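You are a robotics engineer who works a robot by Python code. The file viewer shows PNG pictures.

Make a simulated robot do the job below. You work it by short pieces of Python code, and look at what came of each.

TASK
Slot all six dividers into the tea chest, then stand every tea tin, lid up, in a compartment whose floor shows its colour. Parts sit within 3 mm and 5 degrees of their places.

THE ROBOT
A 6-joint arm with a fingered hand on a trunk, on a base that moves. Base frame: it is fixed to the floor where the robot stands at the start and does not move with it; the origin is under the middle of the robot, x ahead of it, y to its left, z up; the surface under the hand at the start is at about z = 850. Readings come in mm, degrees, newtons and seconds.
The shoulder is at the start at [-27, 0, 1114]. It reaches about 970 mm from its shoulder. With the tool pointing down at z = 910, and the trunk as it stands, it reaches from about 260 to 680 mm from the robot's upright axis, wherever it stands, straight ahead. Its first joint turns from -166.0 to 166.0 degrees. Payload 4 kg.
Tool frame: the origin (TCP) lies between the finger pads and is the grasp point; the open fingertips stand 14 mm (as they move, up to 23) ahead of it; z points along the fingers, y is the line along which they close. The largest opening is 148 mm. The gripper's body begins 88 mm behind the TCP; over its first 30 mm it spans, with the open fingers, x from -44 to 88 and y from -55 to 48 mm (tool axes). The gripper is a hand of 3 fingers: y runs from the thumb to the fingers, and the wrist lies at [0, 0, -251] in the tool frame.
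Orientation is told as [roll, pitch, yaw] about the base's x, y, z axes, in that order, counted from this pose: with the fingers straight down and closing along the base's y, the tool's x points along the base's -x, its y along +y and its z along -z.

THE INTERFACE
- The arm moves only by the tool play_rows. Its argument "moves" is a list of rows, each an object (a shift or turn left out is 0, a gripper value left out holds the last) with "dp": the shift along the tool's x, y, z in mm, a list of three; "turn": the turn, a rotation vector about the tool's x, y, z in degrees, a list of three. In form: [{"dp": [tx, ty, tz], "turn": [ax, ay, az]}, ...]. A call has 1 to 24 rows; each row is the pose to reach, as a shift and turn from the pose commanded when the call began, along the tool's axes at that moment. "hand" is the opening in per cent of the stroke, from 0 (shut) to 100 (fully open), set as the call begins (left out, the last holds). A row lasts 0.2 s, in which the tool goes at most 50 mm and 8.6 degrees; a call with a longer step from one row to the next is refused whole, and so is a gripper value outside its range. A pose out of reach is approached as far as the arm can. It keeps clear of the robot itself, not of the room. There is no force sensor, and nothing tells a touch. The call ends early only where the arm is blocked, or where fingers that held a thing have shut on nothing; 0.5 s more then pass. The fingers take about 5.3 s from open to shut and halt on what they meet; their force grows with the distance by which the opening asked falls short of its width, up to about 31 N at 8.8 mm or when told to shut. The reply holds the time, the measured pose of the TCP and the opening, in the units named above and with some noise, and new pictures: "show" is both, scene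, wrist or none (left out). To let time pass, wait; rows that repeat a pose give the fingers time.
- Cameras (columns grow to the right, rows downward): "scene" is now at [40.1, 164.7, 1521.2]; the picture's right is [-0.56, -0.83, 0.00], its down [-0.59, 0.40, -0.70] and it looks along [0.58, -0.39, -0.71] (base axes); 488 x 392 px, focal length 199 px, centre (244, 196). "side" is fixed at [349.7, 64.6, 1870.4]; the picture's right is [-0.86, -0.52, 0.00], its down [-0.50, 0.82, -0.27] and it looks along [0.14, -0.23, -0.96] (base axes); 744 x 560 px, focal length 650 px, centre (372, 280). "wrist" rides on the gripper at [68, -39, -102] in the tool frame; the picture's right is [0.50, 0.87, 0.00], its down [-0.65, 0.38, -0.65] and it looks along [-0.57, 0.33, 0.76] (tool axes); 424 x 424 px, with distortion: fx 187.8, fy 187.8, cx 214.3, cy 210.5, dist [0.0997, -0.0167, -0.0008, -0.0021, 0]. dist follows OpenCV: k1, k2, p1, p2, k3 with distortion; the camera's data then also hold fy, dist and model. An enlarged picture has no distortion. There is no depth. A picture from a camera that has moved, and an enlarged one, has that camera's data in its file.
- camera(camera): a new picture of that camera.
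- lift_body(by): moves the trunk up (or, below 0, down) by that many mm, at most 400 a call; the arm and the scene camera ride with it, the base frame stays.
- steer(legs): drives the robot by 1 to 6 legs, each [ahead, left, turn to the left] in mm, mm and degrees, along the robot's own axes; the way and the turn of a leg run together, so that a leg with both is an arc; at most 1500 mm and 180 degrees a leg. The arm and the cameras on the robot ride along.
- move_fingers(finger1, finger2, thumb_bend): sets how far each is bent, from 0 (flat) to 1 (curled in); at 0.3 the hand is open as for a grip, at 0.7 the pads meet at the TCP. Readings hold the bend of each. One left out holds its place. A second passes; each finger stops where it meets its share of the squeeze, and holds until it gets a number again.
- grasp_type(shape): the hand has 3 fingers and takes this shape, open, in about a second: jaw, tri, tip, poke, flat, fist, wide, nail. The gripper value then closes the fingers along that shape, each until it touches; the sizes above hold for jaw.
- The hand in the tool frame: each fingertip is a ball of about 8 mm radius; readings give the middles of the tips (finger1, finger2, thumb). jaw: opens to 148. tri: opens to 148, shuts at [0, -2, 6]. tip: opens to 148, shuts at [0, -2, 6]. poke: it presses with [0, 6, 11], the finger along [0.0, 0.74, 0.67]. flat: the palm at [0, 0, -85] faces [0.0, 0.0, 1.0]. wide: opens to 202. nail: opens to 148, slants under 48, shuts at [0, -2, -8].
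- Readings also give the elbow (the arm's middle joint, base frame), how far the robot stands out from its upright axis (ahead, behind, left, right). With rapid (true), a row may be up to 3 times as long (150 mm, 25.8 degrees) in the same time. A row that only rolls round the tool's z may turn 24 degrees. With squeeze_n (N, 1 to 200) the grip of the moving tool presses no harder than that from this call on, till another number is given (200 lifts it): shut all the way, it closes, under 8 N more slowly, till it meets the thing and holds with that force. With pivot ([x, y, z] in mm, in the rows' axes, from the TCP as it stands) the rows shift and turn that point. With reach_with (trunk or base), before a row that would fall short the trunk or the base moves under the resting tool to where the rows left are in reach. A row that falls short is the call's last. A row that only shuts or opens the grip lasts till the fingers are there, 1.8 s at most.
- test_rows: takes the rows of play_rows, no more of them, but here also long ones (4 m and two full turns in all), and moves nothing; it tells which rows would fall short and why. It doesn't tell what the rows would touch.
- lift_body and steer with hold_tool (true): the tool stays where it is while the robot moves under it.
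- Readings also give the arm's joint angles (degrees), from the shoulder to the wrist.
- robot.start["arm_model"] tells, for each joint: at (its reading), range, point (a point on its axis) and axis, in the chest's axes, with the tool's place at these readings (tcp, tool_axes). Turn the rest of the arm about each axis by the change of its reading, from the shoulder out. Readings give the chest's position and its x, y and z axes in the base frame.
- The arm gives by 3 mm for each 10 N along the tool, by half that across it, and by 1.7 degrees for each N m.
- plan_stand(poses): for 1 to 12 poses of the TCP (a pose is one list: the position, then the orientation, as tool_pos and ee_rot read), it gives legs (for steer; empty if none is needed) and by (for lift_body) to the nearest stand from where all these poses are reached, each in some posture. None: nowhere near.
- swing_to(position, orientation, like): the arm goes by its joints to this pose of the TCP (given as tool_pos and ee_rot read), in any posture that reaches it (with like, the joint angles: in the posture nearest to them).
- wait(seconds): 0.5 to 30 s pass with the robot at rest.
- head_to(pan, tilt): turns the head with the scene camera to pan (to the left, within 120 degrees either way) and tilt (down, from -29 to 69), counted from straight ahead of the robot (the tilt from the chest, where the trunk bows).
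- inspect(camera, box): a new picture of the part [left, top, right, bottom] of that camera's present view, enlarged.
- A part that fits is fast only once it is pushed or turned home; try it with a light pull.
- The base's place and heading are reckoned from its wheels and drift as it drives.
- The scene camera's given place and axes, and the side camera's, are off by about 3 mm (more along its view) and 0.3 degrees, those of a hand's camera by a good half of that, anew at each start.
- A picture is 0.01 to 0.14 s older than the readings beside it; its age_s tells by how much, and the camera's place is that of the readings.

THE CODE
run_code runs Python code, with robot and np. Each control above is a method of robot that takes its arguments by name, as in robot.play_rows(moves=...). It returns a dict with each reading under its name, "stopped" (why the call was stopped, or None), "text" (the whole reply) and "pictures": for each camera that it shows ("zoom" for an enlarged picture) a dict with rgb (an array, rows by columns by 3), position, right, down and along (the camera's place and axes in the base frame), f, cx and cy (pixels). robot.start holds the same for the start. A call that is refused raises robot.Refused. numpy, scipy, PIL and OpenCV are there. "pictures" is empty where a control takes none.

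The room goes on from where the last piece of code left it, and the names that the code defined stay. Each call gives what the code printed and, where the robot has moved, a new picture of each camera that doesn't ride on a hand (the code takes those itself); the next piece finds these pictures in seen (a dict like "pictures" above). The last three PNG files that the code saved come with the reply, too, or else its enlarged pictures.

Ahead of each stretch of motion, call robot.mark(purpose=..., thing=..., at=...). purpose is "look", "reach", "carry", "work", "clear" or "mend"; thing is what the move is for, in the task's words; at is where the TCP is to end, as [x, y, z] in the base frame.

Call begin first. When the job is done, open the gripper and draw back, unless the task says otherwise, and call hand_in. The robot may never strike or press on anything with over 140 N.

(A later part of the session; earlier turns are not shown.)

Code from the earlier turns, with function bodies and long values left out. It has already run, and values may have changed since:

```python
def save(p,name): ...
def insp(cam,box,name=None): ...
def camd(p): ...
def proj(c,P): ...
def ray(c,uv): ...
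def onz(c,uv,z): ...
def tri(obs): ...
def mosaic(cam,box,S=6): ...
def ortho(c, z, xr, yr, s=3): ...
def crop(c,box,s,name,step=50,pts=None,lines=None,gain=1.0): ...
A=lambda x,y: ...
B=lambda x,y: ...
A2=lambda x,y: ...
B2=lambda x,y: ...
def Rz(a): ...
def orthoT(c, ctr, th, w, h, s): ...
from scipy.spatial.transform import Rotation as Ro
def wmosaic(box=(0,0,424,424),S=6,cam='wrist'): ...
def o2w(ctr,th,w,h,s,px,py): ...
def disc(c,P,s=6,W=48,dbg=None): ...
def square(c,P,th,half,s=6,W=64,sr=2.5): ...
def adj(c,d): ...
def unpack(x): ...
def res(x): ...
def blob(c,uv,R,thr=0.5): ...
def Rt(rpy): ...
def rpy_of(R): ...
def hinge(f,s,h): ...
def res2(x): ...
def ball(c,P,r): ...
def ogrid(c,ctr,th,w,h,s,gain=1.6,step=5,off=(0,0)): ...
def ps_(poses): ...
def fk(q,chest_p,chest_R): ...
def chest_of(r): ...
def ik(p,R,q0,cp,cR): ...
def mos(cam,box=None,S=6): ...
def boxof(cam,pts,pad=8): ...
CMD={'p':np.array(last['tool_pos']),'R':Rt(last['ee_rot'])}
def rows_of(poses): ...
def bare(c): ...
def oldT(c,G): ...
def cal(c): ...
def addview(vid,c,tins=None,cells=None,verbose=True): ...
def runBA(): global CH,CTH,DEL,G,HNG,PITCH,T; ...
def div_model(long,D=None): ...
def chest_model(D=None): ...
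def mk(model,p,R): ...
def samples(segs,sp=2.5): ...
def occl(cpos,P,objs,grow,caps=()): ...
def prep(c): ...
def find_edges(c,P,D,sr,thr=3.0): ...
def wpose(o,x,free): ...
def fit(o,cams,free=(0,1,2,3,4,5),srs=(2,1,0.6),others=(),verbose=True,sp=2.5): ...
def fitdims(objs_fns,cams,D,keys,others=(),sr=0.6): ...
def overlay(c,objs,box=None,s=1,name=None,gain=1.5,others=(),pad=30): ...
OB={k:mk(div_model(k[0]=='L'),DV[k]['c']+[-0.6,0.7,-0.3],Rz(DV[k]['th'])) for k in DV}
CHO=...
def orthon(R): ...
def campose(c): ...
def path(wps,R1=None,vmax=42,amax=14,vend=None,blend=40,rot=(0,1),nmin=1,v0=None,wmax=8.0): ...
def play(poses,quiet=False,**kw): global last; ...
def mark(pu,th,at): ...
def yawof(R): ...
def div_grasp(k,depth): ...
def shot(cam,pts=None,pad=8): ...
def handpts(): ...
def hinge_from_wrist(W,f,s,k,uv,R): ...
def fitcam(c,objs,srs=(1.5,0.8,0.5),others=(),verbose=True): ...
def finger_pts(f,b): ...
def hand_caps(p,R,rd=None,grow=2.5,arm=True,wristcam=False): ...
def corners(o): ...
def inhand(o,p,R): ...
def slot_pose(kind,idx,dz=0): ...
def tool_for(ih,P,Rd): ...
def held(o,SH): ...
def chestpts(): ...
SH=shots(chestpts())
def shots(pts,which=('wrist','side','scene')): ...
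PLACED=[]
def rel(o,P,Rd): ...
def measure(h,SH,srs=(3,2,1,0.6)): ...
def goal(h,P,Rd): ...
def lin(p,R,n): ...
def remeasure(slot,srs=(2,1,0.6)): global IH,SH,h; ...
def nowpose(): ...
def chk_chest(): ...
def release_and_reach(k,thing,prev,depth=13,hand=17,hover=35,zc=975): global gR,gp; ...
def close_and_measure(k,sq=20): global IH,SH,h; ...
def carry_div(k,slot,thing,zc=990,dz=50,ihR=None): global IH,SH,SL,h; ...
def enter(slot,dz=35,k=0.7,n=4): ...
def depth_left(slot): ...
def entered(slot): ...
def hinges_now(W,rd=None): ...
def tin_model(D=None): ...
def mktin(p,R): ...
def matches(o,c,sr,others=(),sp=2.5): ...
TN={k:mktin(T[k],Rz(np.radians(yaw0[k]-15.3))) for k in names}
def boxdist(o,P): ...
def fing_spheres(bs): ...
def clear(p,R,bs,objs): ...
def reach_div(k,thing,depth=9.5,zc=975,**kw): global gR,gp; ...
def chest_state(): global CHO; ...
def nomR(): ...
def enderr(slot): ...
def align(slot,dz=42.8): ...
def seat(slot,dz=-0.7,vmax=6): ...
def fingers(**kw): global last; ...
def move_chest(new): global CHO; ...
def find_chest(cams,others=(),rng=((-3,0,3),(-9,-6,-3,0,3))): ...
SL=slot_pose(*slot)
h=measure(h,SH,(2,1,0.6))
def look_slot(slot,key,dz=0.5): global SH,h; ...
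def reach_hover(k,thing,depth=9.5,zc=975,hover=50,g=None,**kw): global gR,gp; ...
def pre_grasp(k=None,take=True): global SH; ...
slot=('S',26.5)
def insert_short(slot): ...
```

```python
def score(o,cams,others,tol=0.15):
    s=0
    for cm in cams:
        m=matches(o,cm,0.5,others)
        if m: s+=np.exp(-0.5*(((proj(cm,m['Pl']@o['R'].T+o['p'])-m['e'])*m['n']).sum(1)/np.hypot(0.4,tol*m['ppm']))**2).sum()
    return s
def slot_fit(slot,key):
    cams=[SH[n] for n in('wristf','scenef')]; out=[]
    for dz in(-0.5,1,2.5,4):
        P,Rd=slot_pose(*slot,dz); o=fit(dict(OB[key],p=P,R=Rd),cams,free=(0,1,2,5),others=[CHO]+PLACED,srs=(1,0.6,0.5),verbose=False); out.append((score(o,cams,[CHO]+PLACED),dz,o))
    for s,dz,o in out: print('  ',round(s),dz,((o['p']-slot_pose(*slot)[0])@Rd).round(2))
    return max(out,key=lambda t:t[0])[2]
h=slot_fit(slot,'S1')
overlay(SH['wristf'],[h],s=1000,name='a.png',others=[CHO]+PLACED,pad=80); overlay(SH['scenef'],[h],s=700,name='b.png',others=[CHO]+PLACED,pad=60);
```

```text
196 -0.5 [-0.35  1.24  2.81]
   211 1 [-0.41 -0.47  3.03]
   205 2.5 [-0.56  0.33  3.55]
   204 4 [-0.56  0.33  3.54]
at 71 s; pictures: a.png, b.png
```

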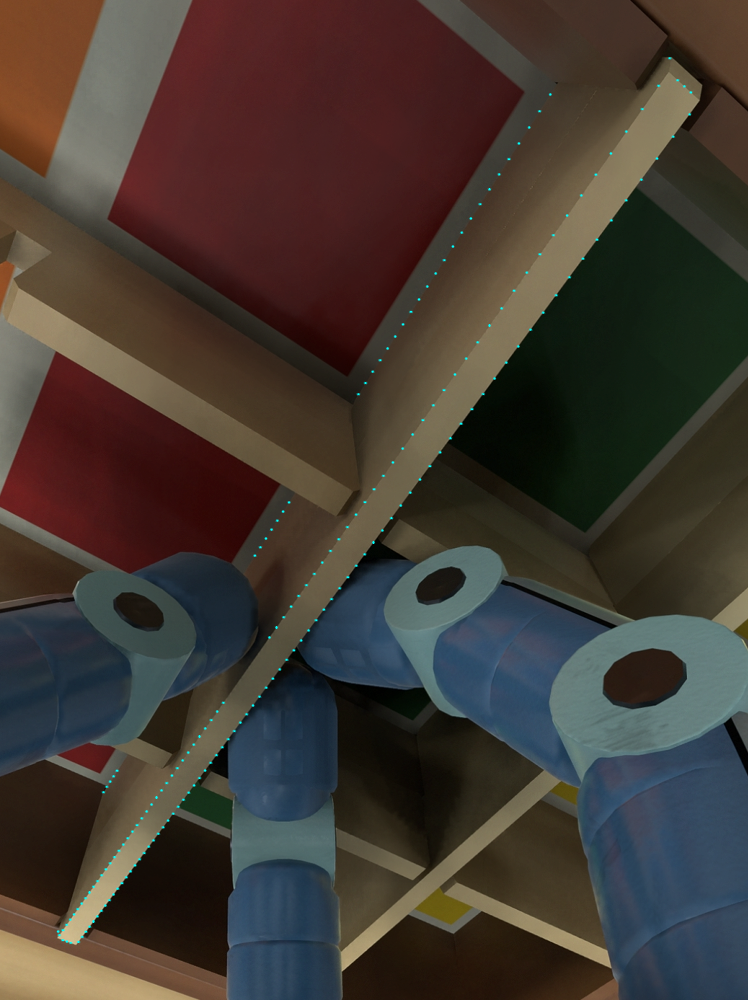

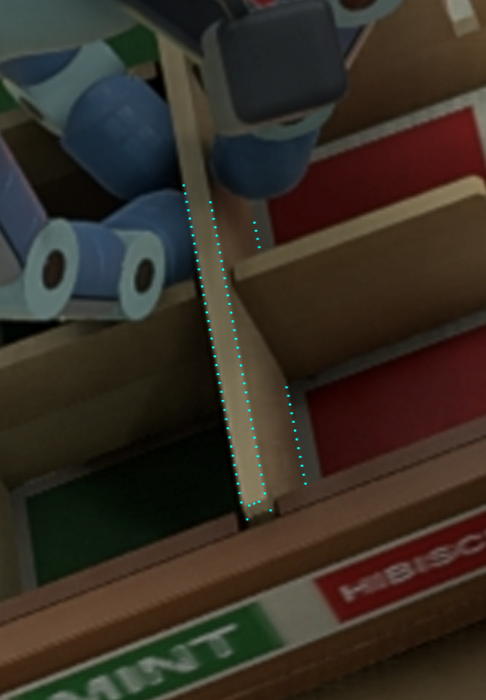

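```python
y=CMD['R'][:,1]; p0=CMD['p'].copy()
play([(p0+1.8*y+[0,0,2],CMD['R']),(p0+2*y+[0,0,8],CMD['R']),(p0+2*y+[0,0,17],CMD['R']),(p0+2*y+[0,0,24],CMD['R'])],hand=17)
def look_slot(slot,key):
    global SH,h
    SH=shots(chestpts()); P,Rd=slot_pose(*slot,1); h=dict(OB[key],p=P,R=Rd); c=chk_chest()
    for n in('wrist','scene'): SH[n+'f']=fitcam(SH[n],[CHO],srs=(3,1.5,0.6),others=[h]+PLACED,verbose=False)
    h=slot_fit(slot,key); overlay(SH['wristf'],[h],s=800,name='a.png',others=[CHO]+PLACED,pad=80)
look_slot(slot,'S1')
```

```text
t 72.1 n 4 [625.0, 44.8, 925.5] [-2.3, 0.0, -14.1] err [-0.2 -0.6 -0.7] open 25.8 [0.64, 0.64, 0.63] [[17.1, 9.5, 4.7], [-16.5, 9.5, 6.0], [-0.5, -20.1, 5.2]] chest [20.8, -105.4, 1119.5]
chest moved [0.02 0.   0.  ] 0.016 ['side 201/201 0.04']
   164 -0.5 [ 0.05 -0.12 -1.08]
   161 1 [ 0.05  0.1  -1.07]
   161 2.5 [ 0.04  0.1  -1.04]
   162 4 [ 0.03  0.12 -1.  ]
at 72 s; pictures: scene, side, a.png
```

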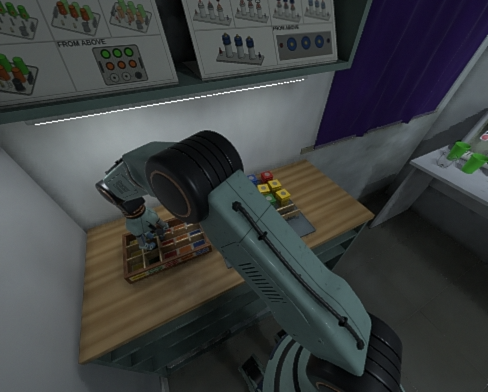

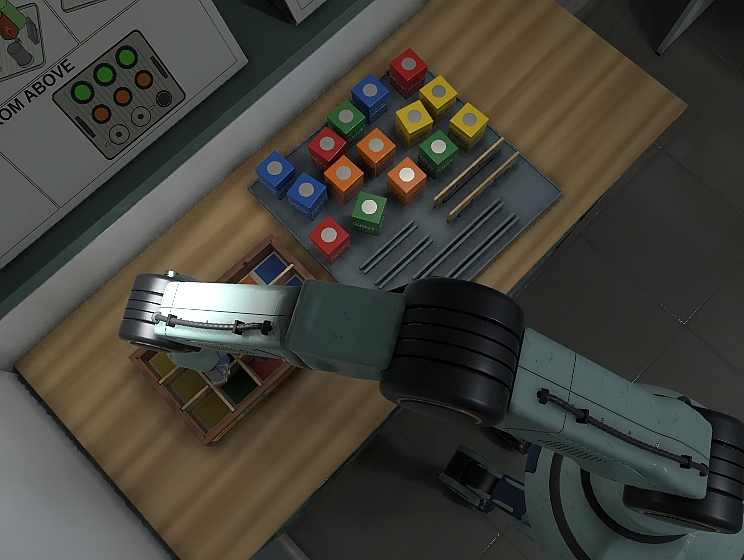

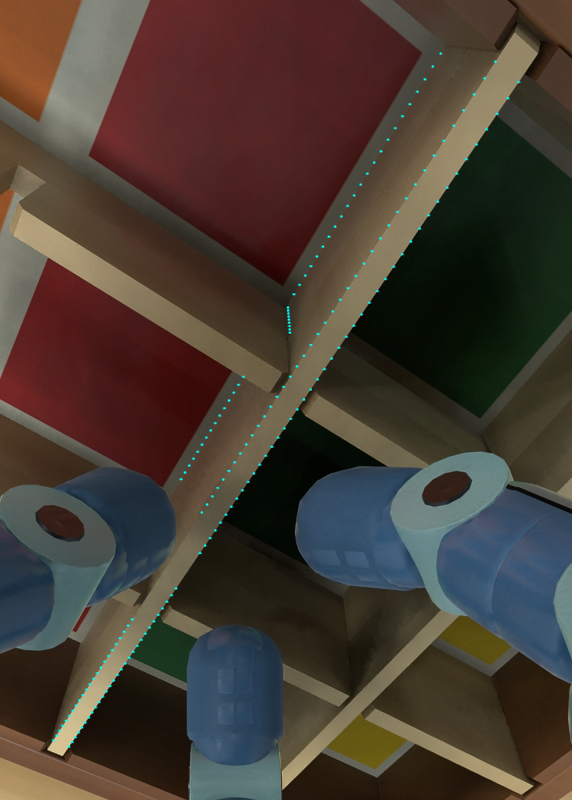

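```python
PLACED.append(h); del OB['S1']
reach_div('S4','short divider'); err=pre_grasp(); s_=chest_state()
assert np.abs(err).max()<2.5
close_and_measure('S4')
slot=('S',-26.5)
def nomR(): return CMD['R'].T@Rz(np.radians(-15.43-0.4))@Ro.from_rotvec([0,-1.9,0],degrees=True).as_matrix()
carry_div('S4',slot,'short divider',ihR=nomR(),zc=988)
overlay(SH['wristf'],[h]+PLACED,s=800,name='a.png',others=[CHO]);
```

```text
t 76.9 n 22 [422.6, -399.4, 897.7] [-0.1, 0.0, -105.3] err [ 0.2 -0.3 -0.3] open 25.9 [0.64, 0.64, 0.63] [[17.1, 9.5, 4.7], [-16.5, 9.5, 6.0], [-0.5, -20.1, 5.2]] chest [20.8, -105.4, 1119.5]
fitcam 601 0.62 dpos [-1.83  0.25  0.13] drot [0.01 0.09 0.03]
true err [-0.05 -0.2   0.7 ] [0.01 0.15 0.15]
chest moved [ 0. -0.  0.] 0.0 ['side 990/990 0.04']
   0 [26.61  0.04 40.1 ] [ 0.01 -0.1   0.01] ['side 344/344 0.02', 'scene 337/339 0.12']
   1 [-26.16   0.04  40.  ] [ 0.   -0.01  0.02] ['side 344/344 0.02', 'scene 336/339 0.10']
   2 [ 0.54 79.03 40.29] [-0.17 -0.07 89.97] ['side 161/161 0.02', 'scene 139/139 0.06']
   3 [ 0.23 26.28 40.07] [-0.18 -2.49 90.  ] ['side 157/157 0.02', 'scene 125/135 0.09']
t 78.5 n 1 [422.6, -399.5, 898.0] [-0.1, -0.1, -105.3] err [ 0.2 -0.4  0. ] open 2.6 [0.71, 0.71, 0.69] [[4.5, 4.6, 5.3], [-5.4, 4.6, 5.1], [0.1, -9.6, 5.6]] chest [20.8, -105.4, 1119.5]
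[ 419.78 -399.52  902.11] [  2.31  -5.91 -15.08] ['wrist 156/199 0.05']
in hand [-1.03 -4.3  -3.29]
[610.3  -8.2 948.1] [ -1.9   0.  -14.6]
t 83.0 n 21 [609.8, -8.9, 947.6] [-1.8, -0.1, -14.6] err [-0.5 -0.7 -0.5] open 2.6 [0.71, 0.71, 0.69] [[4.5, 4.6, 5.3], [-5.4, 4.6, 5.1], [0.1, -9.6, 5.6]] chest [20.9, -105.3, 1119.5]
fitcam 566 0.41 dpos [-0.34 -0.89 -0.35] drot [-0.09  0.07 -0.11]
fitcam 623 0.19 dpos [-1.56 -0.36 -0.33] drot [ 0.03 -0.08 -0.01]
[609.07 -13.45 950.46] [ 0.79 -5.42 75.53] ['wrist 113/186 0.07', 'scene 126/152 0.13']
  bottom +end [ 1.69  1.47 50.19]  -end [ 3.41  1.49 47.97]  top mid [-1.22  0.89 48.9 ]  rot [ 0.82 -5.42  0.57]
  tool err [ 0.51 -0.6   0.71] [ 0.12 -0.2   0.12] slip [-0.76  1.54 -1.8 ] [-1.42 -1.22 -0.2 ]
at 83 s; pictures: scene, side, a.png
```

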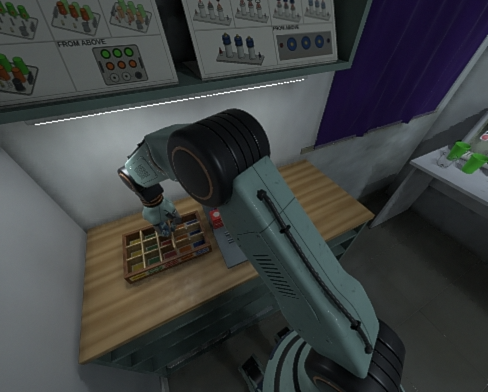

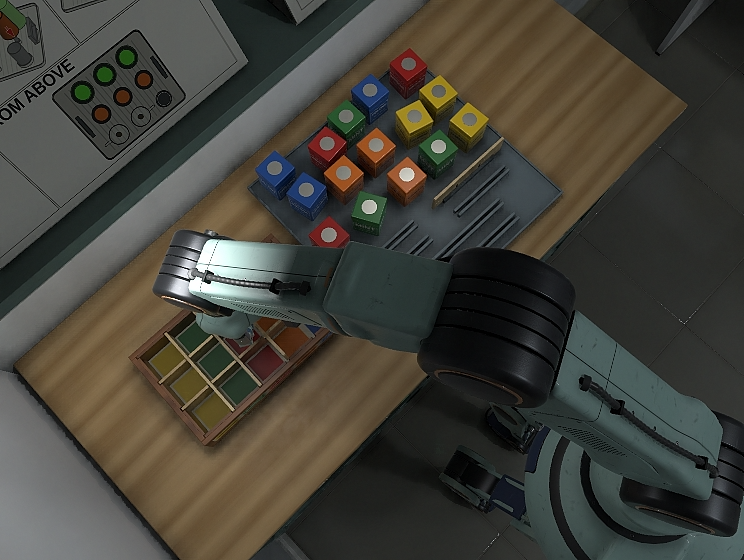

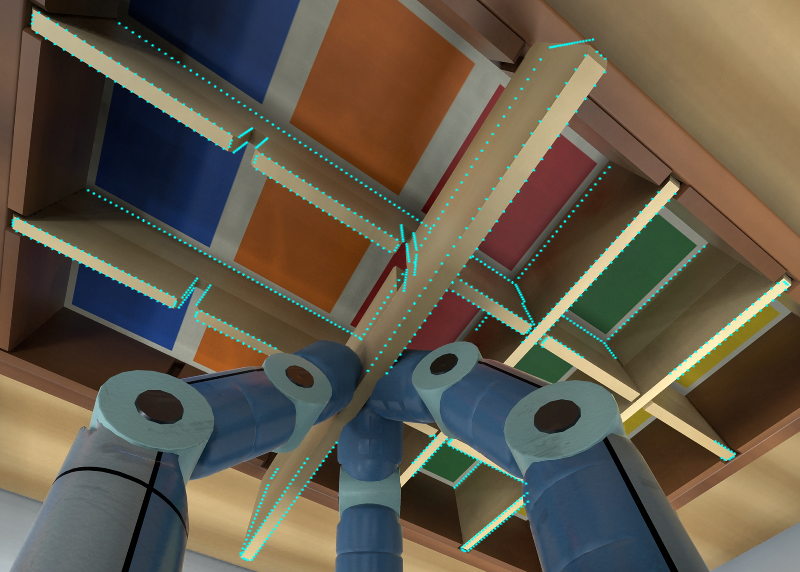

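```python
def multi(h,cams,others,leans=(-6,-3,0,3,6,9)):
    out=[]
    for a in leans:
        o=fit(dict(h,R=h['R']@Ro.from_rotvec([0,a,0],degrees=True).as_matrix()),cams,others=others,srs=(2,1.5,1,0.6),verbose=False); out.append((score(o,cams,others,0.1),a,o))
    print([(round(s),a) for s,a,o in out]); o=max(out,key=lambda t:t[0])[2]; print(o['info']); return o
PLACED[3]=dict(PLACED[3],R=slot_pose('S',0)[1])
h=multi(h,[SH['wristf'],SH['scenef']],[CHO]+PLACED); h=measure(h,SH,(1,0.6)); rel(h,*SL)
overlay(SH['wristf'],[h],s=900,name='a.png',others=[CHO]+PLACED);overlay(SH['scenef'],[h],s=700,name='b.png',others=[CHO]+PLACED,pad=60);
```

```text
[(117, -6), (169, -3), (164, 0), (269, 3), (269, 6), (178, 9)]
['wrist 168/185 0.02', 'scene 141/144 0.11']
fitcam 569 0.41 dpos [-0.34 -0.89 -0.35] drot [-0.09  0.07 -0.11]
fitcam 622 0.19 dpos [-1.56 -0.37 -0.33] drot [ 0.03 -0.08 -0.01]
[609.91 -13.48 950.03] [ 0.89 -0.43 75.64] ['wrist 168/185 0.02', 'scene 142/144 0.12']
  bottom +end [-1.66  0.68 49.73]  -end [ 0.18  0.71 47.22]  top mid [-1.03  0.07 48.47]  rot [ 0.9  -0.43  0.65]
at 83 s; pictures: a.png, b.png
```

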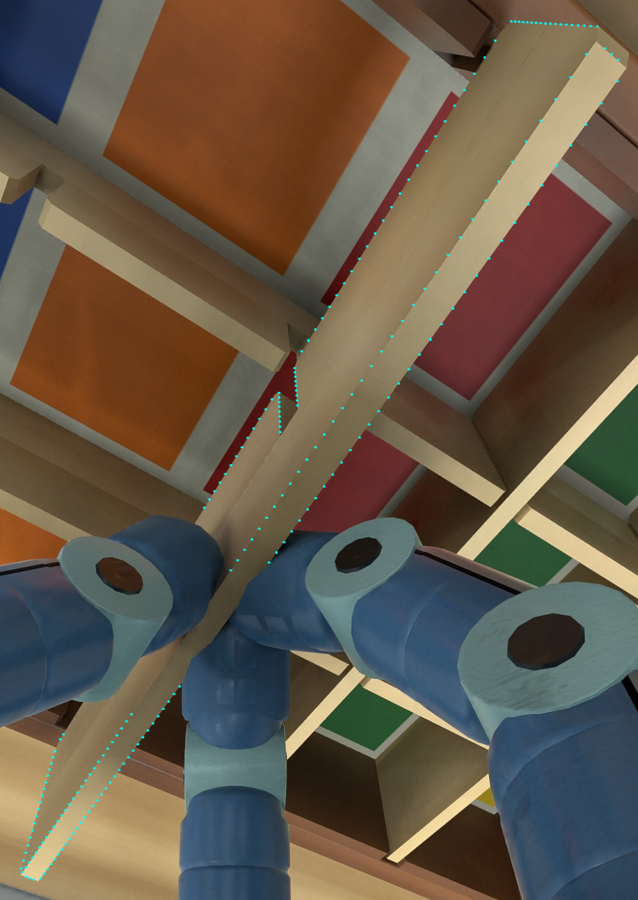

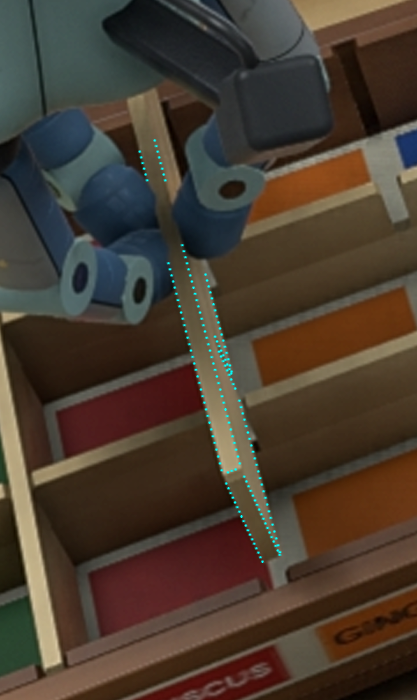

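```python
def remeasure(slot,srs=(1.5,1,0.6),mult=False):
    global SH,h
    W=SH.get('wristf',SH['wrist']); rp=W['R']@(h['p']-W['pos']); rR=W['R']@h['R']
    SH=shots(chestpts())
    at=lambda W:dict(h,p=W['pos']+W['R'].T@rp,R=orthon(W['R'].T@rR))
    h0=at(SH['wrist'])
    for n in('wrist','scene'): SH[n+'f']=fitcam(SH[n],[CHO],srs=(3,1.5,0.6) if n=='wrist' else (1.5,0.6),others=[h0]+PLACED,verbose=False)
    h0=at(SH['wristf']); cams=[SH['wristf'],SH['scenef'],SH['side']]
    h=multi(h0,cams,[CHO]+PLACED,(-6,-3,0,3,6)) if len(srs)>3 else fit(h0,cams,others=[CHO]+PLACED,srs=srs,verbose=False)
    rel(h,*slot); print('  ',h['info'],'slip',((h['p']-h0['p'])@slot[1]).round(2),Ro.from_matrix(h0['R'].T@h['R']).as_rotvec(degrees=True).round(2))
print(insert_short(slot))
overlay(SH['wristf'],[h]+PLACED,s=800,name='a.png',others=[CHO]);
```

```text
t 84.1 n 3 [610.7, -8.6, 941.8] [-2.2, -1.2, -15.1] err [ 0.  -1.2 -0.6] open 2.6 [0.71, 0.71, 0.69] [[4.5, 4.6, 5.3], [-5.4, 4.6, 5.1], [0.1, -9.6, 5.6]] chest [20.7, -105.4, 1119.5]
  bottom +end [ 0.33  0.97 43.15]  -end [ 0.61  0.97 43.31]  top mid [ 0.44  1.01 43.23]  rot [-0.06 -0.04  0.1 ]
   ['wrist 178/191 0.02', 'scene 137/141 0.08'] slip [ 0.01  0.01 -0.02] [-0.01  0.02 -0.  ]
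t 85.4 n 4 [611.4, -9.0, 932.3] [-2.2, -1.2, -15.1] err [ 0.1 -1.1 -1.9] open 2.6 [0.71, 0.71, 0.69] [[4.5, 4.6, 5.3], [-5.4, 4.6, 5.1], [0.1, -9.6, 5.6]] chest [21.1, -105.6, 1119.6]
  bottom +end [ 0.58  0.88 37.97]  -end [ 0.42  1.06 30.35]  top mid [ 1.13 -0.92 34.11]  rot [ 2.71  0.9  -0.04]
   ['wrist 169/180 0.02', 'scene 134/137 0.05'] slip [ 0.08 -0.62  0.11] [ 2.81  0.89 -0.15]
False
at 85 s; pictures: scene, side, a.png
```

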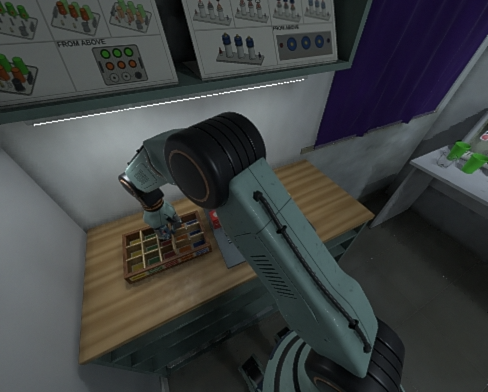

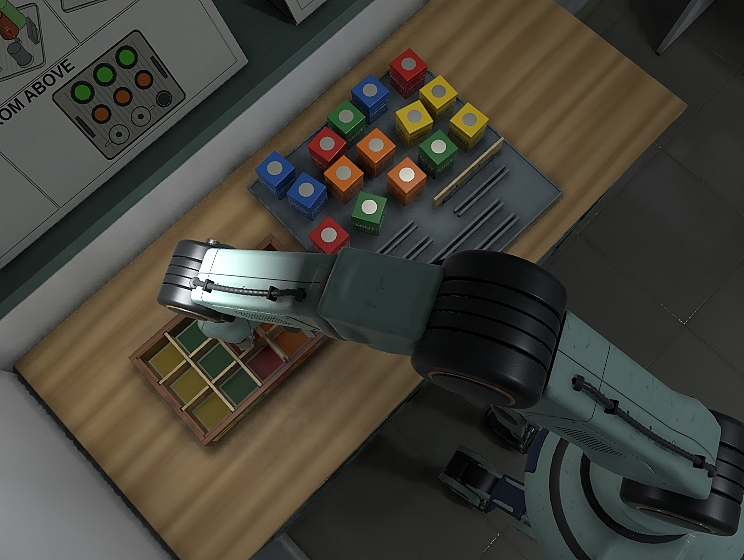

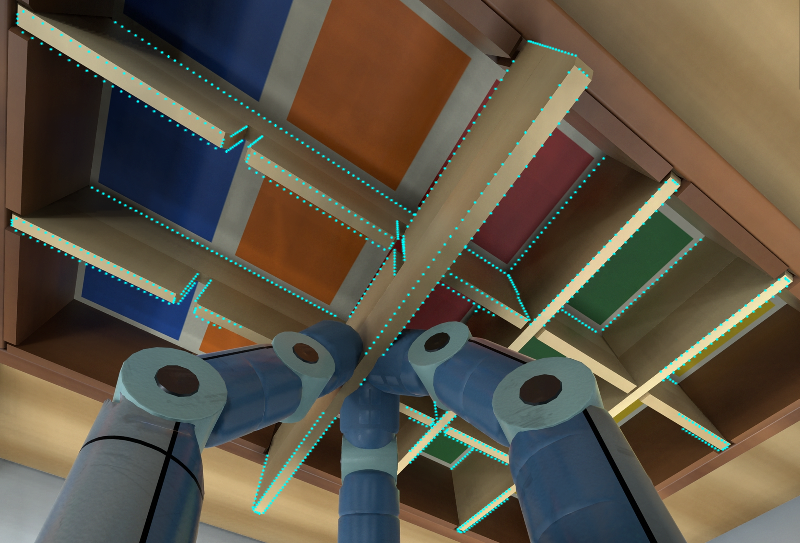

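```python
p,R=goal(h,*slot_pose(*slot,29)); print((p-CMD['p'])@SL[1],rpy_of(R))
play(lin(p,R,4)); remeasure(SL); print(entered(slot),inhand(h,SH['p'],SH['R'])[0])
overlay(SH['wristf'],[h]+PLACED,s=800,name='a.png',others=[CHO]);
```

```text
[-1.1038906   0.84745055 -5.10659378] [ -1.43782575  -3.54346881 -15.32117793]
t 86.6 n 4 [611.7, -9.6, 928.4] [-1.4, -3.5, -15.4] err [ 1.5 -0.9 -0.7] open 2.6 [0.71, 0.71, 0.69] [[4.5, 4.6, 5.3], [-5.4, 4.6, 5.1], [0.1, -9.6, 5.6]] chest [21.1, -105.5, 1119.5]
  bottom +end [ 0.55  0.99 38.01]  -end [-0.29  1.67 23.22]  top mid [-0.39 -2.33 30.44]  rot [ 5.26 -0.73 -0.33]
   ['wrist 158/173 0.02', 'scene 123/127 0.06'] slip [-0.06 -0.88 -0.01] [ 4.99 -0.83 -0.06]
False [-1.79880056 -3.64231095 -1.99713971]
at 87 s; pictures: scene, side, a.png
```

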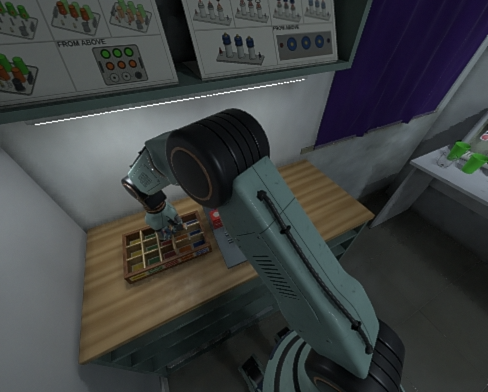

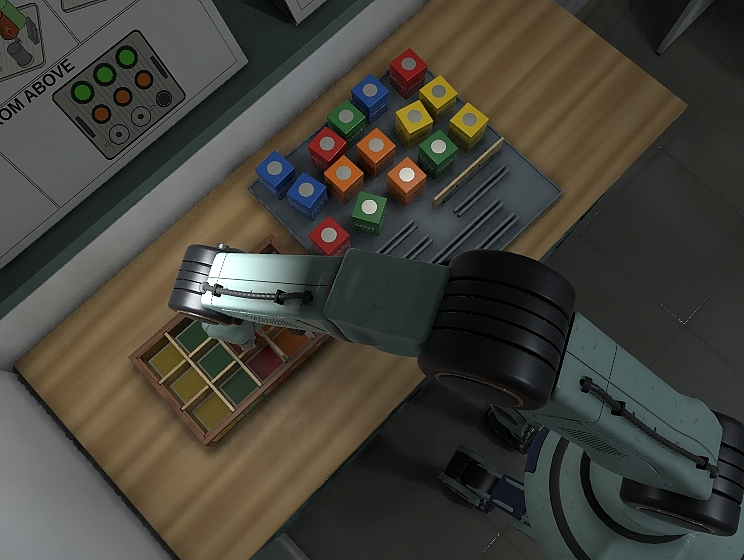

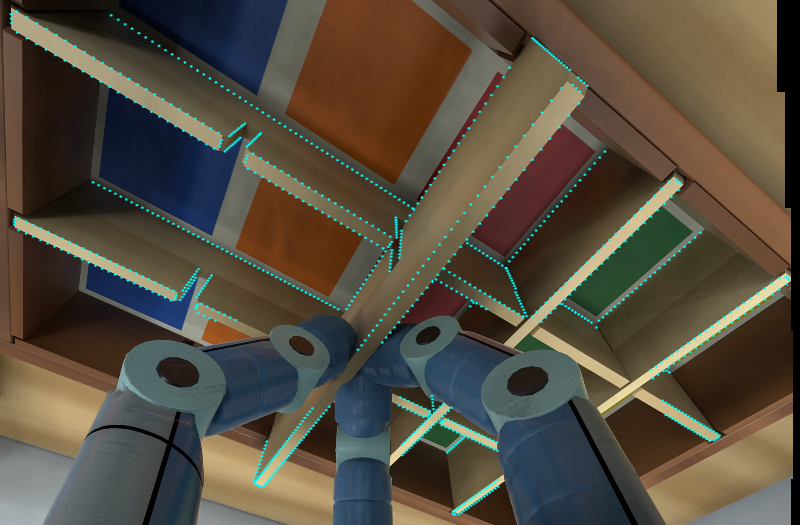

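```python
mark('mend','short divider',CMD['p']+[0,0,-7])
P,Rd=SL; piv=P+Rd@np.array([0,-80.7,0]); sh=Rd@np.array([-0.1,-1.8,0.8])
p0,R0_=CMD['p'].copy(),CMD['R'].copy(); Dy=Rz(np.radians(0.35)); rows=[(p0+0.6*sh,Dy@R0_),(p0+sh,Dy@R0_)]
for a in (0.8,1.8,2.9,4.0):
    D=Ro.from_rotvec(-np.radians(a)*Rd[:,0]).as_matrix(); rows.append((piv+D@(p0-piv)+sh,D@Dy@R0_))
play(rows); remeasure(SL,srs=(3,1.5,0.6)); print(entered(slot),inhand(h,SH['p'],SH['R'])[0]); chk_chest()
overlay(SH['wristf'],[h]+PLACED,s=800,name='a.png',others=[CHO]);
```

```text
t 88.2 n 6 [611.2, -8.7, 924.4] [-1.5, -7.6, -14.9] err [1.  0.1 0.3] open 2.6 [0.71, 0.71, 0.69] [[4.5, 4.6, 5.3], [-5.4, 4.6, 5.1], [0.1, -9.6, 5.6]] chest [20.8, -105.4, 1119.5]
  bottom +end [-0.29 -0.91 22.81]  -end [-0.29 -0.8  28.85]  top mid [-0.68  0.65 25.8 ]  rot [-2.15 -0.56  0.01]
   ['wrist 161/168 0.02', 'scene 97/104 0.06'] slip [-0.06  0.82 -0.15] [-3.38  0.06 -0.15]
True [-1.74702441 -4.39669313 -3.2705374 ]
chest moved [ 0.   -0.05  0.  ] 0.005 ['side 320/320 0.05']
at 88 s; pictures: scene, side, a.png
```

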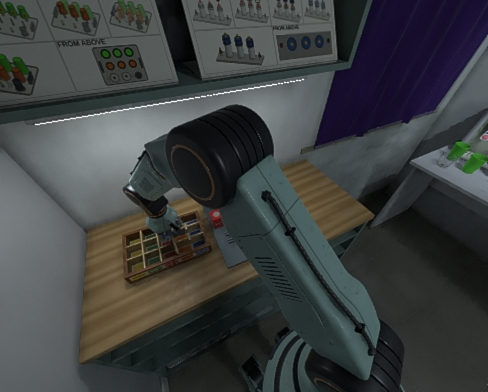

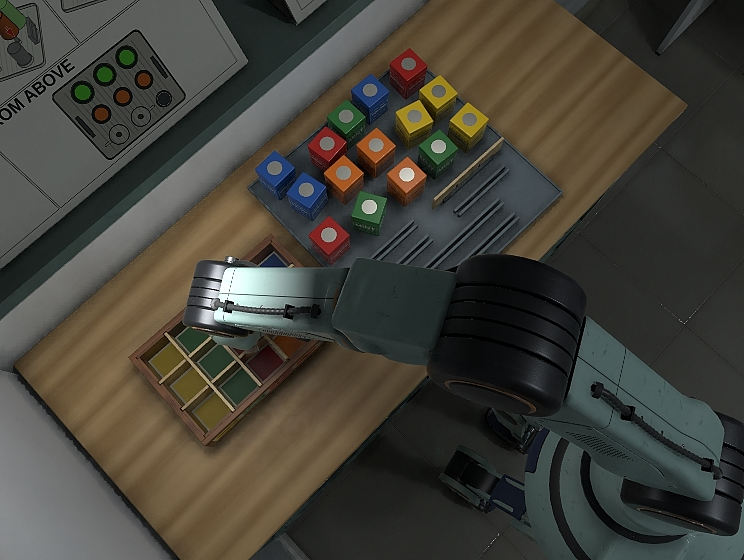

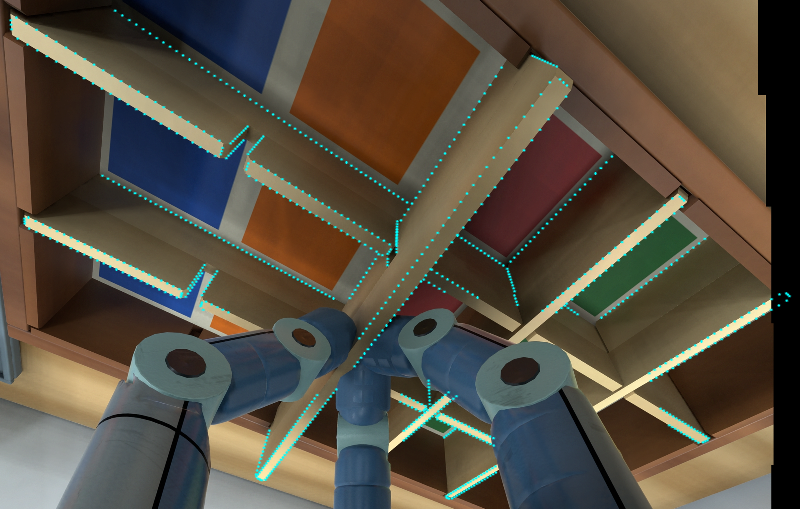

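```python
mark('carry','short divider',[*CMD['p'][:2],903])
p1,R1=goal(h,*slot_pose(*slot,22.5)); p2,_=goal(h,*slot_pose(*slot,15)); b=SL[1]@np.array([-0.2,0.4,0])
play(lin(p1+b,R1,2)+[(p1+b+(p2-p1)*t,R1) for t in (0.33,0.67,1)]); remeasure(SL,srs=(3,1.5,0.6)); print(entered(slot),inhand(h,SH['p'],SH['R'])[0])
overlay(SH['wristf'],[h]+PLACED,s=800,name='a.png',others=[CHO]);
```

```text
t 89.4 n 5 [610.9, -9.0, 913.8] [-2.0, -5.4, -14.9] err [ 0.4 -0.6  0.5] open 2.6 [0.71, 0.71, 0.69] [[4.5, 4.6, 5.3], [-5.4, 4.6, 5.1], [0.1, -9.6, 5.6]] chest [20.8, -105.4, 1119.5]
  bottom +end [ 0.73 -0.7  12.3 ]  -end [ 3.04 -0.64 16.26]  top mid [ 1.34  0.31 14.26]  rot [-1.4  -0.77  0.83]
   ['wrist 134/151 0.03', 'scene 77/93 0.39'] slip [-0.22 -0.07  0.7 ] [-0.5  -0.13  0.39]
False [-2.25807088 -4.95623119 -2.24395167]
at 89 s; pictures: scene, side, a.png
```

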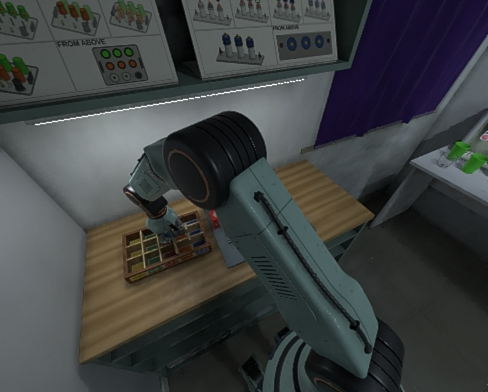

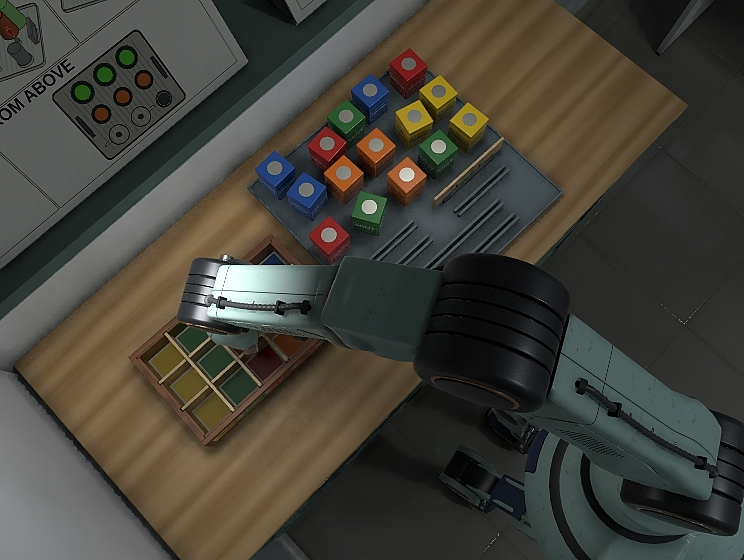

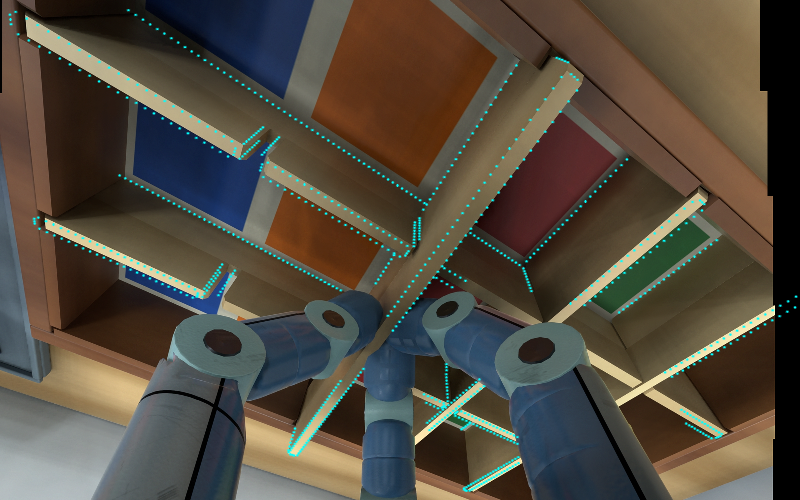

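```python
def camscore(c,objs,others): return sum(score(o,[c],[q for q in list(objs)+list(others) if q is not o]) for o in objs)
def fitcam_best(c,objs,others,verbose=False):
    prep(c); out=[]
    for d,srs in (((0,0,0),(3,1.5,0.6)),((-0.3,-1,0.6),(1.5,1,0.6)),((0,1,0.6),(1.5,1,0.6)),((-1.5,0,0.6),(1.5,1,0.6))):
        c2=fitcam(dict(c,pos=c['pos']+d),objs,srs=srs,others=others,verbose=False); out.append((camscore(c2,objs,others),c2))
    if verbose: print([round(s) for s,_ in out])
    return max(out,key=lambda t:t[0])[1]
def remeasure(slot,srs=(1.5,1,0.6),take=True):
    global SH,h
    W=SH.get('wristf',SH['wrist']); rp=W['R']@(h['p']-W['pos']); rR=W['R']@h['R']
    if take: SH=shots(chestpts())
    at=lambda W:dict(h,p=W['pos']+W['R'].T@rp,R=orthon(W['R'].T@rR))
    h0=at(SH['wrist'])
    SH['scenef']=fitcam(SH['scene'],[CHO],srs=(1.5,0.6),others=[h0]+PLACED,verbose=False); SH['wristf']=fitcam_best(SH['wrist'],[CHO],[h0]+PLACED,True)
    h0=at(SH['wristf']); cams=[SH['wristf'],SH['scenef'],SH['side']]
    h=multi(h0,cams,[CHO]+PLACED,(-6,-3,0,3,6)) if len(srs)>3 else fit(h0,cams,others=[CHO]+PLACED,srs=srs,verbose=False)
    rel(h,*slot); print('  ',h['info'],'slip',((h['p']-h0['p'])@slot[1]).round(2),Ro.from_matrix(h0['R'].T@h['R']).as_rotvec(degrees=True).round(2))
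remeasure(SL,take=False); chk_chest()
overlay(SH['wristf'],[h]+PLACED,s=800,name='a.png',others=[CHO]);
```

```text
[140, 164, 123, 140]
  bottom +end [ 0.36  0.62 13.87]  -end [ 0.05  0.62 13.55]  top mid [ 0.14  0.54 13.71]  rot [ 0.11 -0.09 -0.11]
   ['wrist 135/153 0.02', 'scene 79/91 0.17'] slip [ 0.32  0.13 -0.84] [-0.64  0.25 -0.22]
chest moved [ 0.   -0.05  0.  ] 0.005 ['side 313/313 0.05']
at 89 s; pictures: a.png
```

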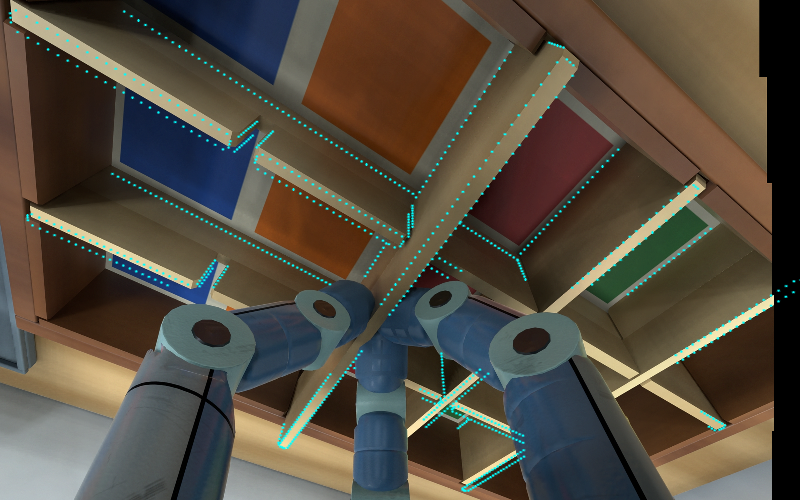

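```python
oldp=SH['p'].copy(); oldR=SH['R'].copy()
def fitcam_best(c,objs,others,verbose=False):
    prep(c); out=[]; rng=np.random.default_rng(0)
    starts=[((0,0,0),(3,1.5,0.6)),((-0.3,-1,0.6),(1.5,1,0.6))]+[(rng.normal(0,1.5,3)+[-0.3,-0.5,0.6],(2.5,2,1.5,1,0.6)) for _ in range(10)]
    for d,srs in starts:
        c2=fitcam(dict(c,pos=c['pos']+d),objs,srs=srs,others=others,verbose=False); s=camscore(c2,objs,others); out.append((s,c2))
        nv=sum(len(m['e']) for m in [matches(o,c2,2.5,[q for q in list(objs)+list(others) if q is not o]) for o in objs] if m)
        if s>0.62*nv: break
    s,c2=max(out,key=lambda t:t[0])
    if verbose: print('  cam',[round(s) for s,_ in out],nv,(c2['pos']-c['pos']).round(1),Ro.from_matrix(orthon(c2['R'].T@c['R'])).as_rotvec(degrees=True).round(2))
    return c2
remeasure(SL); print(SH['p']-oldp,rpy_of(SH['R']),rpy_of(oldR))
overlay(SH['wristf'],[h,CHO]+PLACED,s=1100,name='a.png');
```

```text
cam [141, 164, 377] 391 [ 0.9 -2.4  1.6] [-0.11  0.05 -0.07]
  bottom +end [ 0.32 -0.8  13.28]  -end [ 0.54 -0.77 16.34]  top mid [ 0.41 -0.02 14.8 ]  rot [-1.09 -0.03  0.08]
   ['wrist 133/150 0.02', 'scene 75/85 0.06'] slip [-0.02  0.05  0.08] [ 0.02 -0.02  0.01]
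[0. 0. 0.] [ -1.86309763  -5.40123572 -14.87921935] [ -1.86309763  -5.40123572 -14.87921935]
at 89 s; pictures: a.png
```

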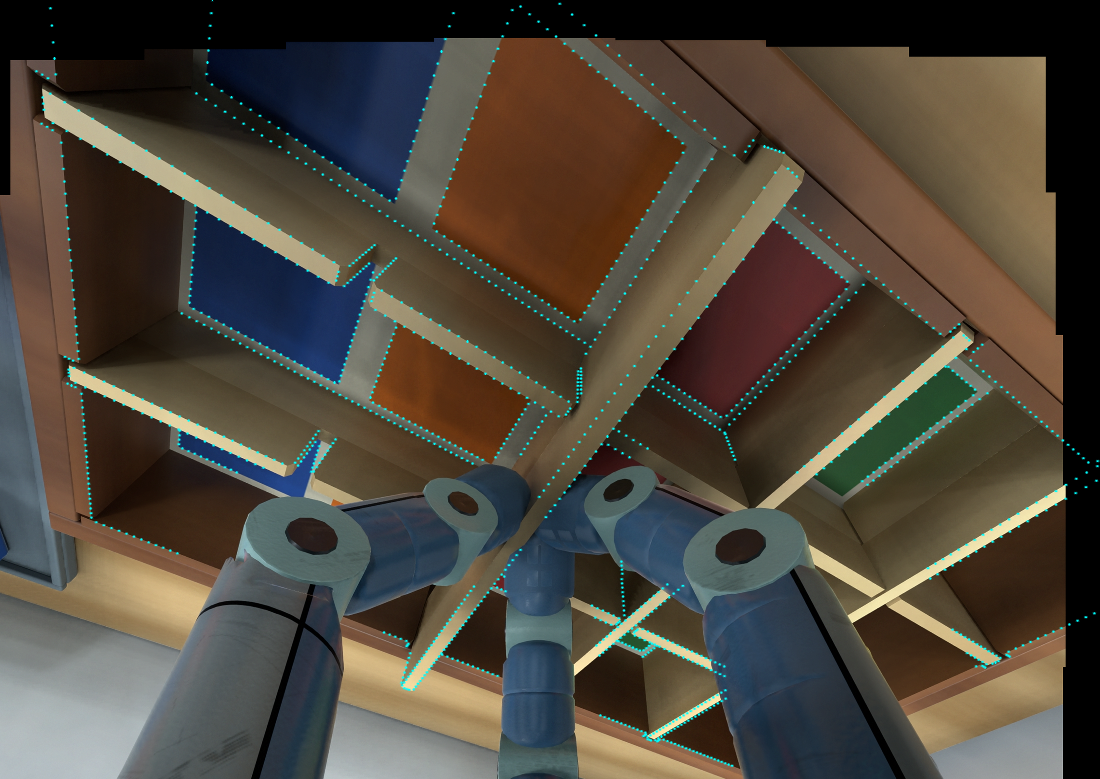

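```python
p,R=goal(h,*slot_pose(*slot,5.5)); p=p+SL[1]@np.array([0.1,0.4,0])
play(lin(p,R,3))
mark('clear','short divider',CMD['p']+[0,0,50])
r=fingers(finger1=0.68,finger2=0.68,thumb_bend=0.662)
def look_slot(slot,key):
    global SH,h
    SH=shots(chestpts()); P,Rd=slot_pose(*slot,1); h=dict(OB[key],p=P,R=Rd); c=chk_chest()
    SH['scenef']=fitcam(SH['scene'],[CHO],srs=(1.5,0.6),others=[h]+PLACED,verbose=False); SH['wristf']=fitcam_best(SH['wrist'],[CHO],[h]+PLACED,True)
    h=slot_fit(slot,key); overlay(SH['wristf'],[h],s=800,name='a.png',others=[CHO]+PLACED,pad=80)
look_slot(slot,'S4')
o=OB['S3']
for tilt in (0,6,10,14):
    for b in (0.63,0.655):
        D=Ro.from_rotvec(-np.radians(tilt)*o['R'][:,1]).as_matrix(); p,R=div_grasp('S3',9.5); c=p+R@[0,-3.3,5]
        print(tilt,b,clear(c+D@(p-c),D@R,[b]*3,TN))
p,R=div_grasp('S3',9.5); R2=Rz(np.pi)@R; print('flip',clear(o['p']-R2@np.array([0,-3.33,-1.5]),R2,[0.655]*3,TN))
```

```text
t 90.3 n 3 [611.2, -10.0, 902.7] [-2.0, -4.3, -14.9] err [ 1.3 -1.4 -1.3] open 2.6 [0.71, 0.71, 0.69] [[4.5, 4.6, 5.3], [-5.4, 4.6, 5.1], [0.1, -9.6, 5.6]] chest [20.9, -105.2, 1119.5]
t 91.6 [612.0, -10.1, 903.6] open 8.7 [0.68, 0.68, 0.66] [[11.7, 4.0, 6.6], [-10.4, 4.5, 6.1], [-1.1, -15.2, 6.2]] None
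chest moved [-0.01 -0.06  0.  ] 0.0 ['side 315/315 0.05']
  cam [140, 195] 284 [-0.4  0.3  0.3] [-0.04  0.1  -0.17]
   112 -0.5 [ 0.37 -4.48 -2.64]
   111 1 [ 0.36 -4.53 -2.63]
   112 2.5 [ 0.36 -4.5  -2.61]
   98 4 [-0.5   0.63  5.81]
0 0.63 [(-3.7, 'Y3', 'f2'), (-1.9, 'G3', 'f1'), (18.7, 'O3', 'f1')]
0 0.655 [(-2.8, 'Y3', 'f2'), (-0.9, 'G3', 'f1'), (19.8, 'O3', 'f1')]
6 0.63 [(-0.3, 'Y3', 'f2'), (1.7, 'G3', 'f1'), (20.5, 'O3', 'f1')]
6 0.655 [(0.8, 'Y3', 'f2'), (2.8, 'G3', 'f1'), (22.0, 'O3', 'f1')]
10 0.63 [(1.9, 'Y3', 'f2'), (3.9, 'G3', 'f1'), (22.1, 'O3', 'f1')]
10 0.655 [(2.9, 'Y3', 'f2'), (4.9, 'G3', 'f1'), (23.5, 'O3', 'f1')]
14 0.63 [(3.7, 'Y3', 'f2'), (5.8, 'G3', 'f1'), (23.5, 'O3', 'f1')]
14 0.655 [(5.0, 'Y3', 'f2'), (7.1, 'G3', 'f1'), (25.2, 'O3', 'f1')]
flip [(-9.3, 'G3', 'th'), (20.5, 'Y3', 'th'), (38.9, 'Y1', 'th')]
at 92 s; pictures: scene, side, a.png
```

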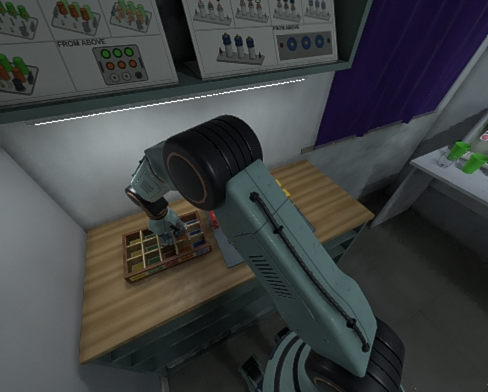

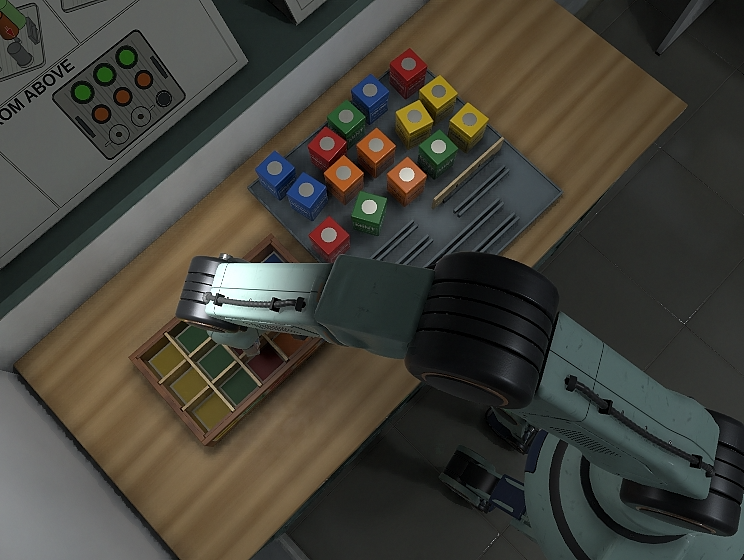

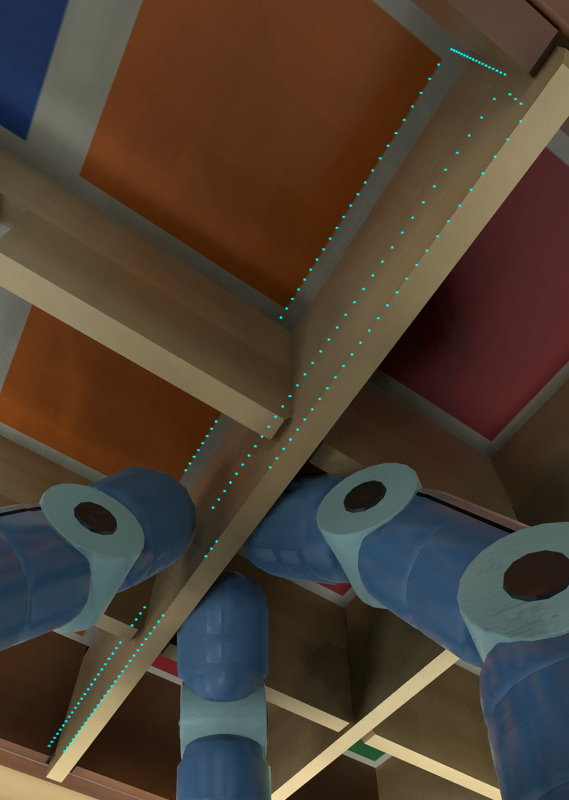

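```python
def ease_off(hand=17):
    y=CMD['R'][:,1]; p0=CMD['p'].copy()
    play([(p0+2.2*y+[0,0,1.5],CMD['R']),(p0+2.5*y+[0,0,7],CMD['R']),(p0+2.5*y+[0,0,16],CMD['R']),(p0+2.5*y+[0,0,23],CMD['R'])],hand=hand)
ease_off(15); look_slot(slot,'S4')
```

```text
t 92.8 n 4 [611.7, -7.3, 924.6] [-2.0, -4.4, -14.9] err [ 1.1 -1.1 -2.3] open 21.3 [0.64, 0.64, 0.64] [[17.3, 8.6, 6.3], [-16.9, 9.0, 5.9], [-0.2, -18.2, 6.2]] chest [20.8, -105.4, 1119.5]
chest moved [-0.02 -0.07  0.  ] -0.005 ['side 310/310 0.05']
  cam [432] 459 [-1.1 -1.3  0.5] [-0.03  0.09 -0.06]
   176 -0.5 [ 0.24  0.14 -0.8 ]
   176 1 [ 0.24  0.14 -0.8 ]
   177 2.5 [ 0.23  0.16 -0.76]
   177 4 [ 0.24  0.15 -0.8 ]
at 93 s; pictures: scene, side, a.png
```

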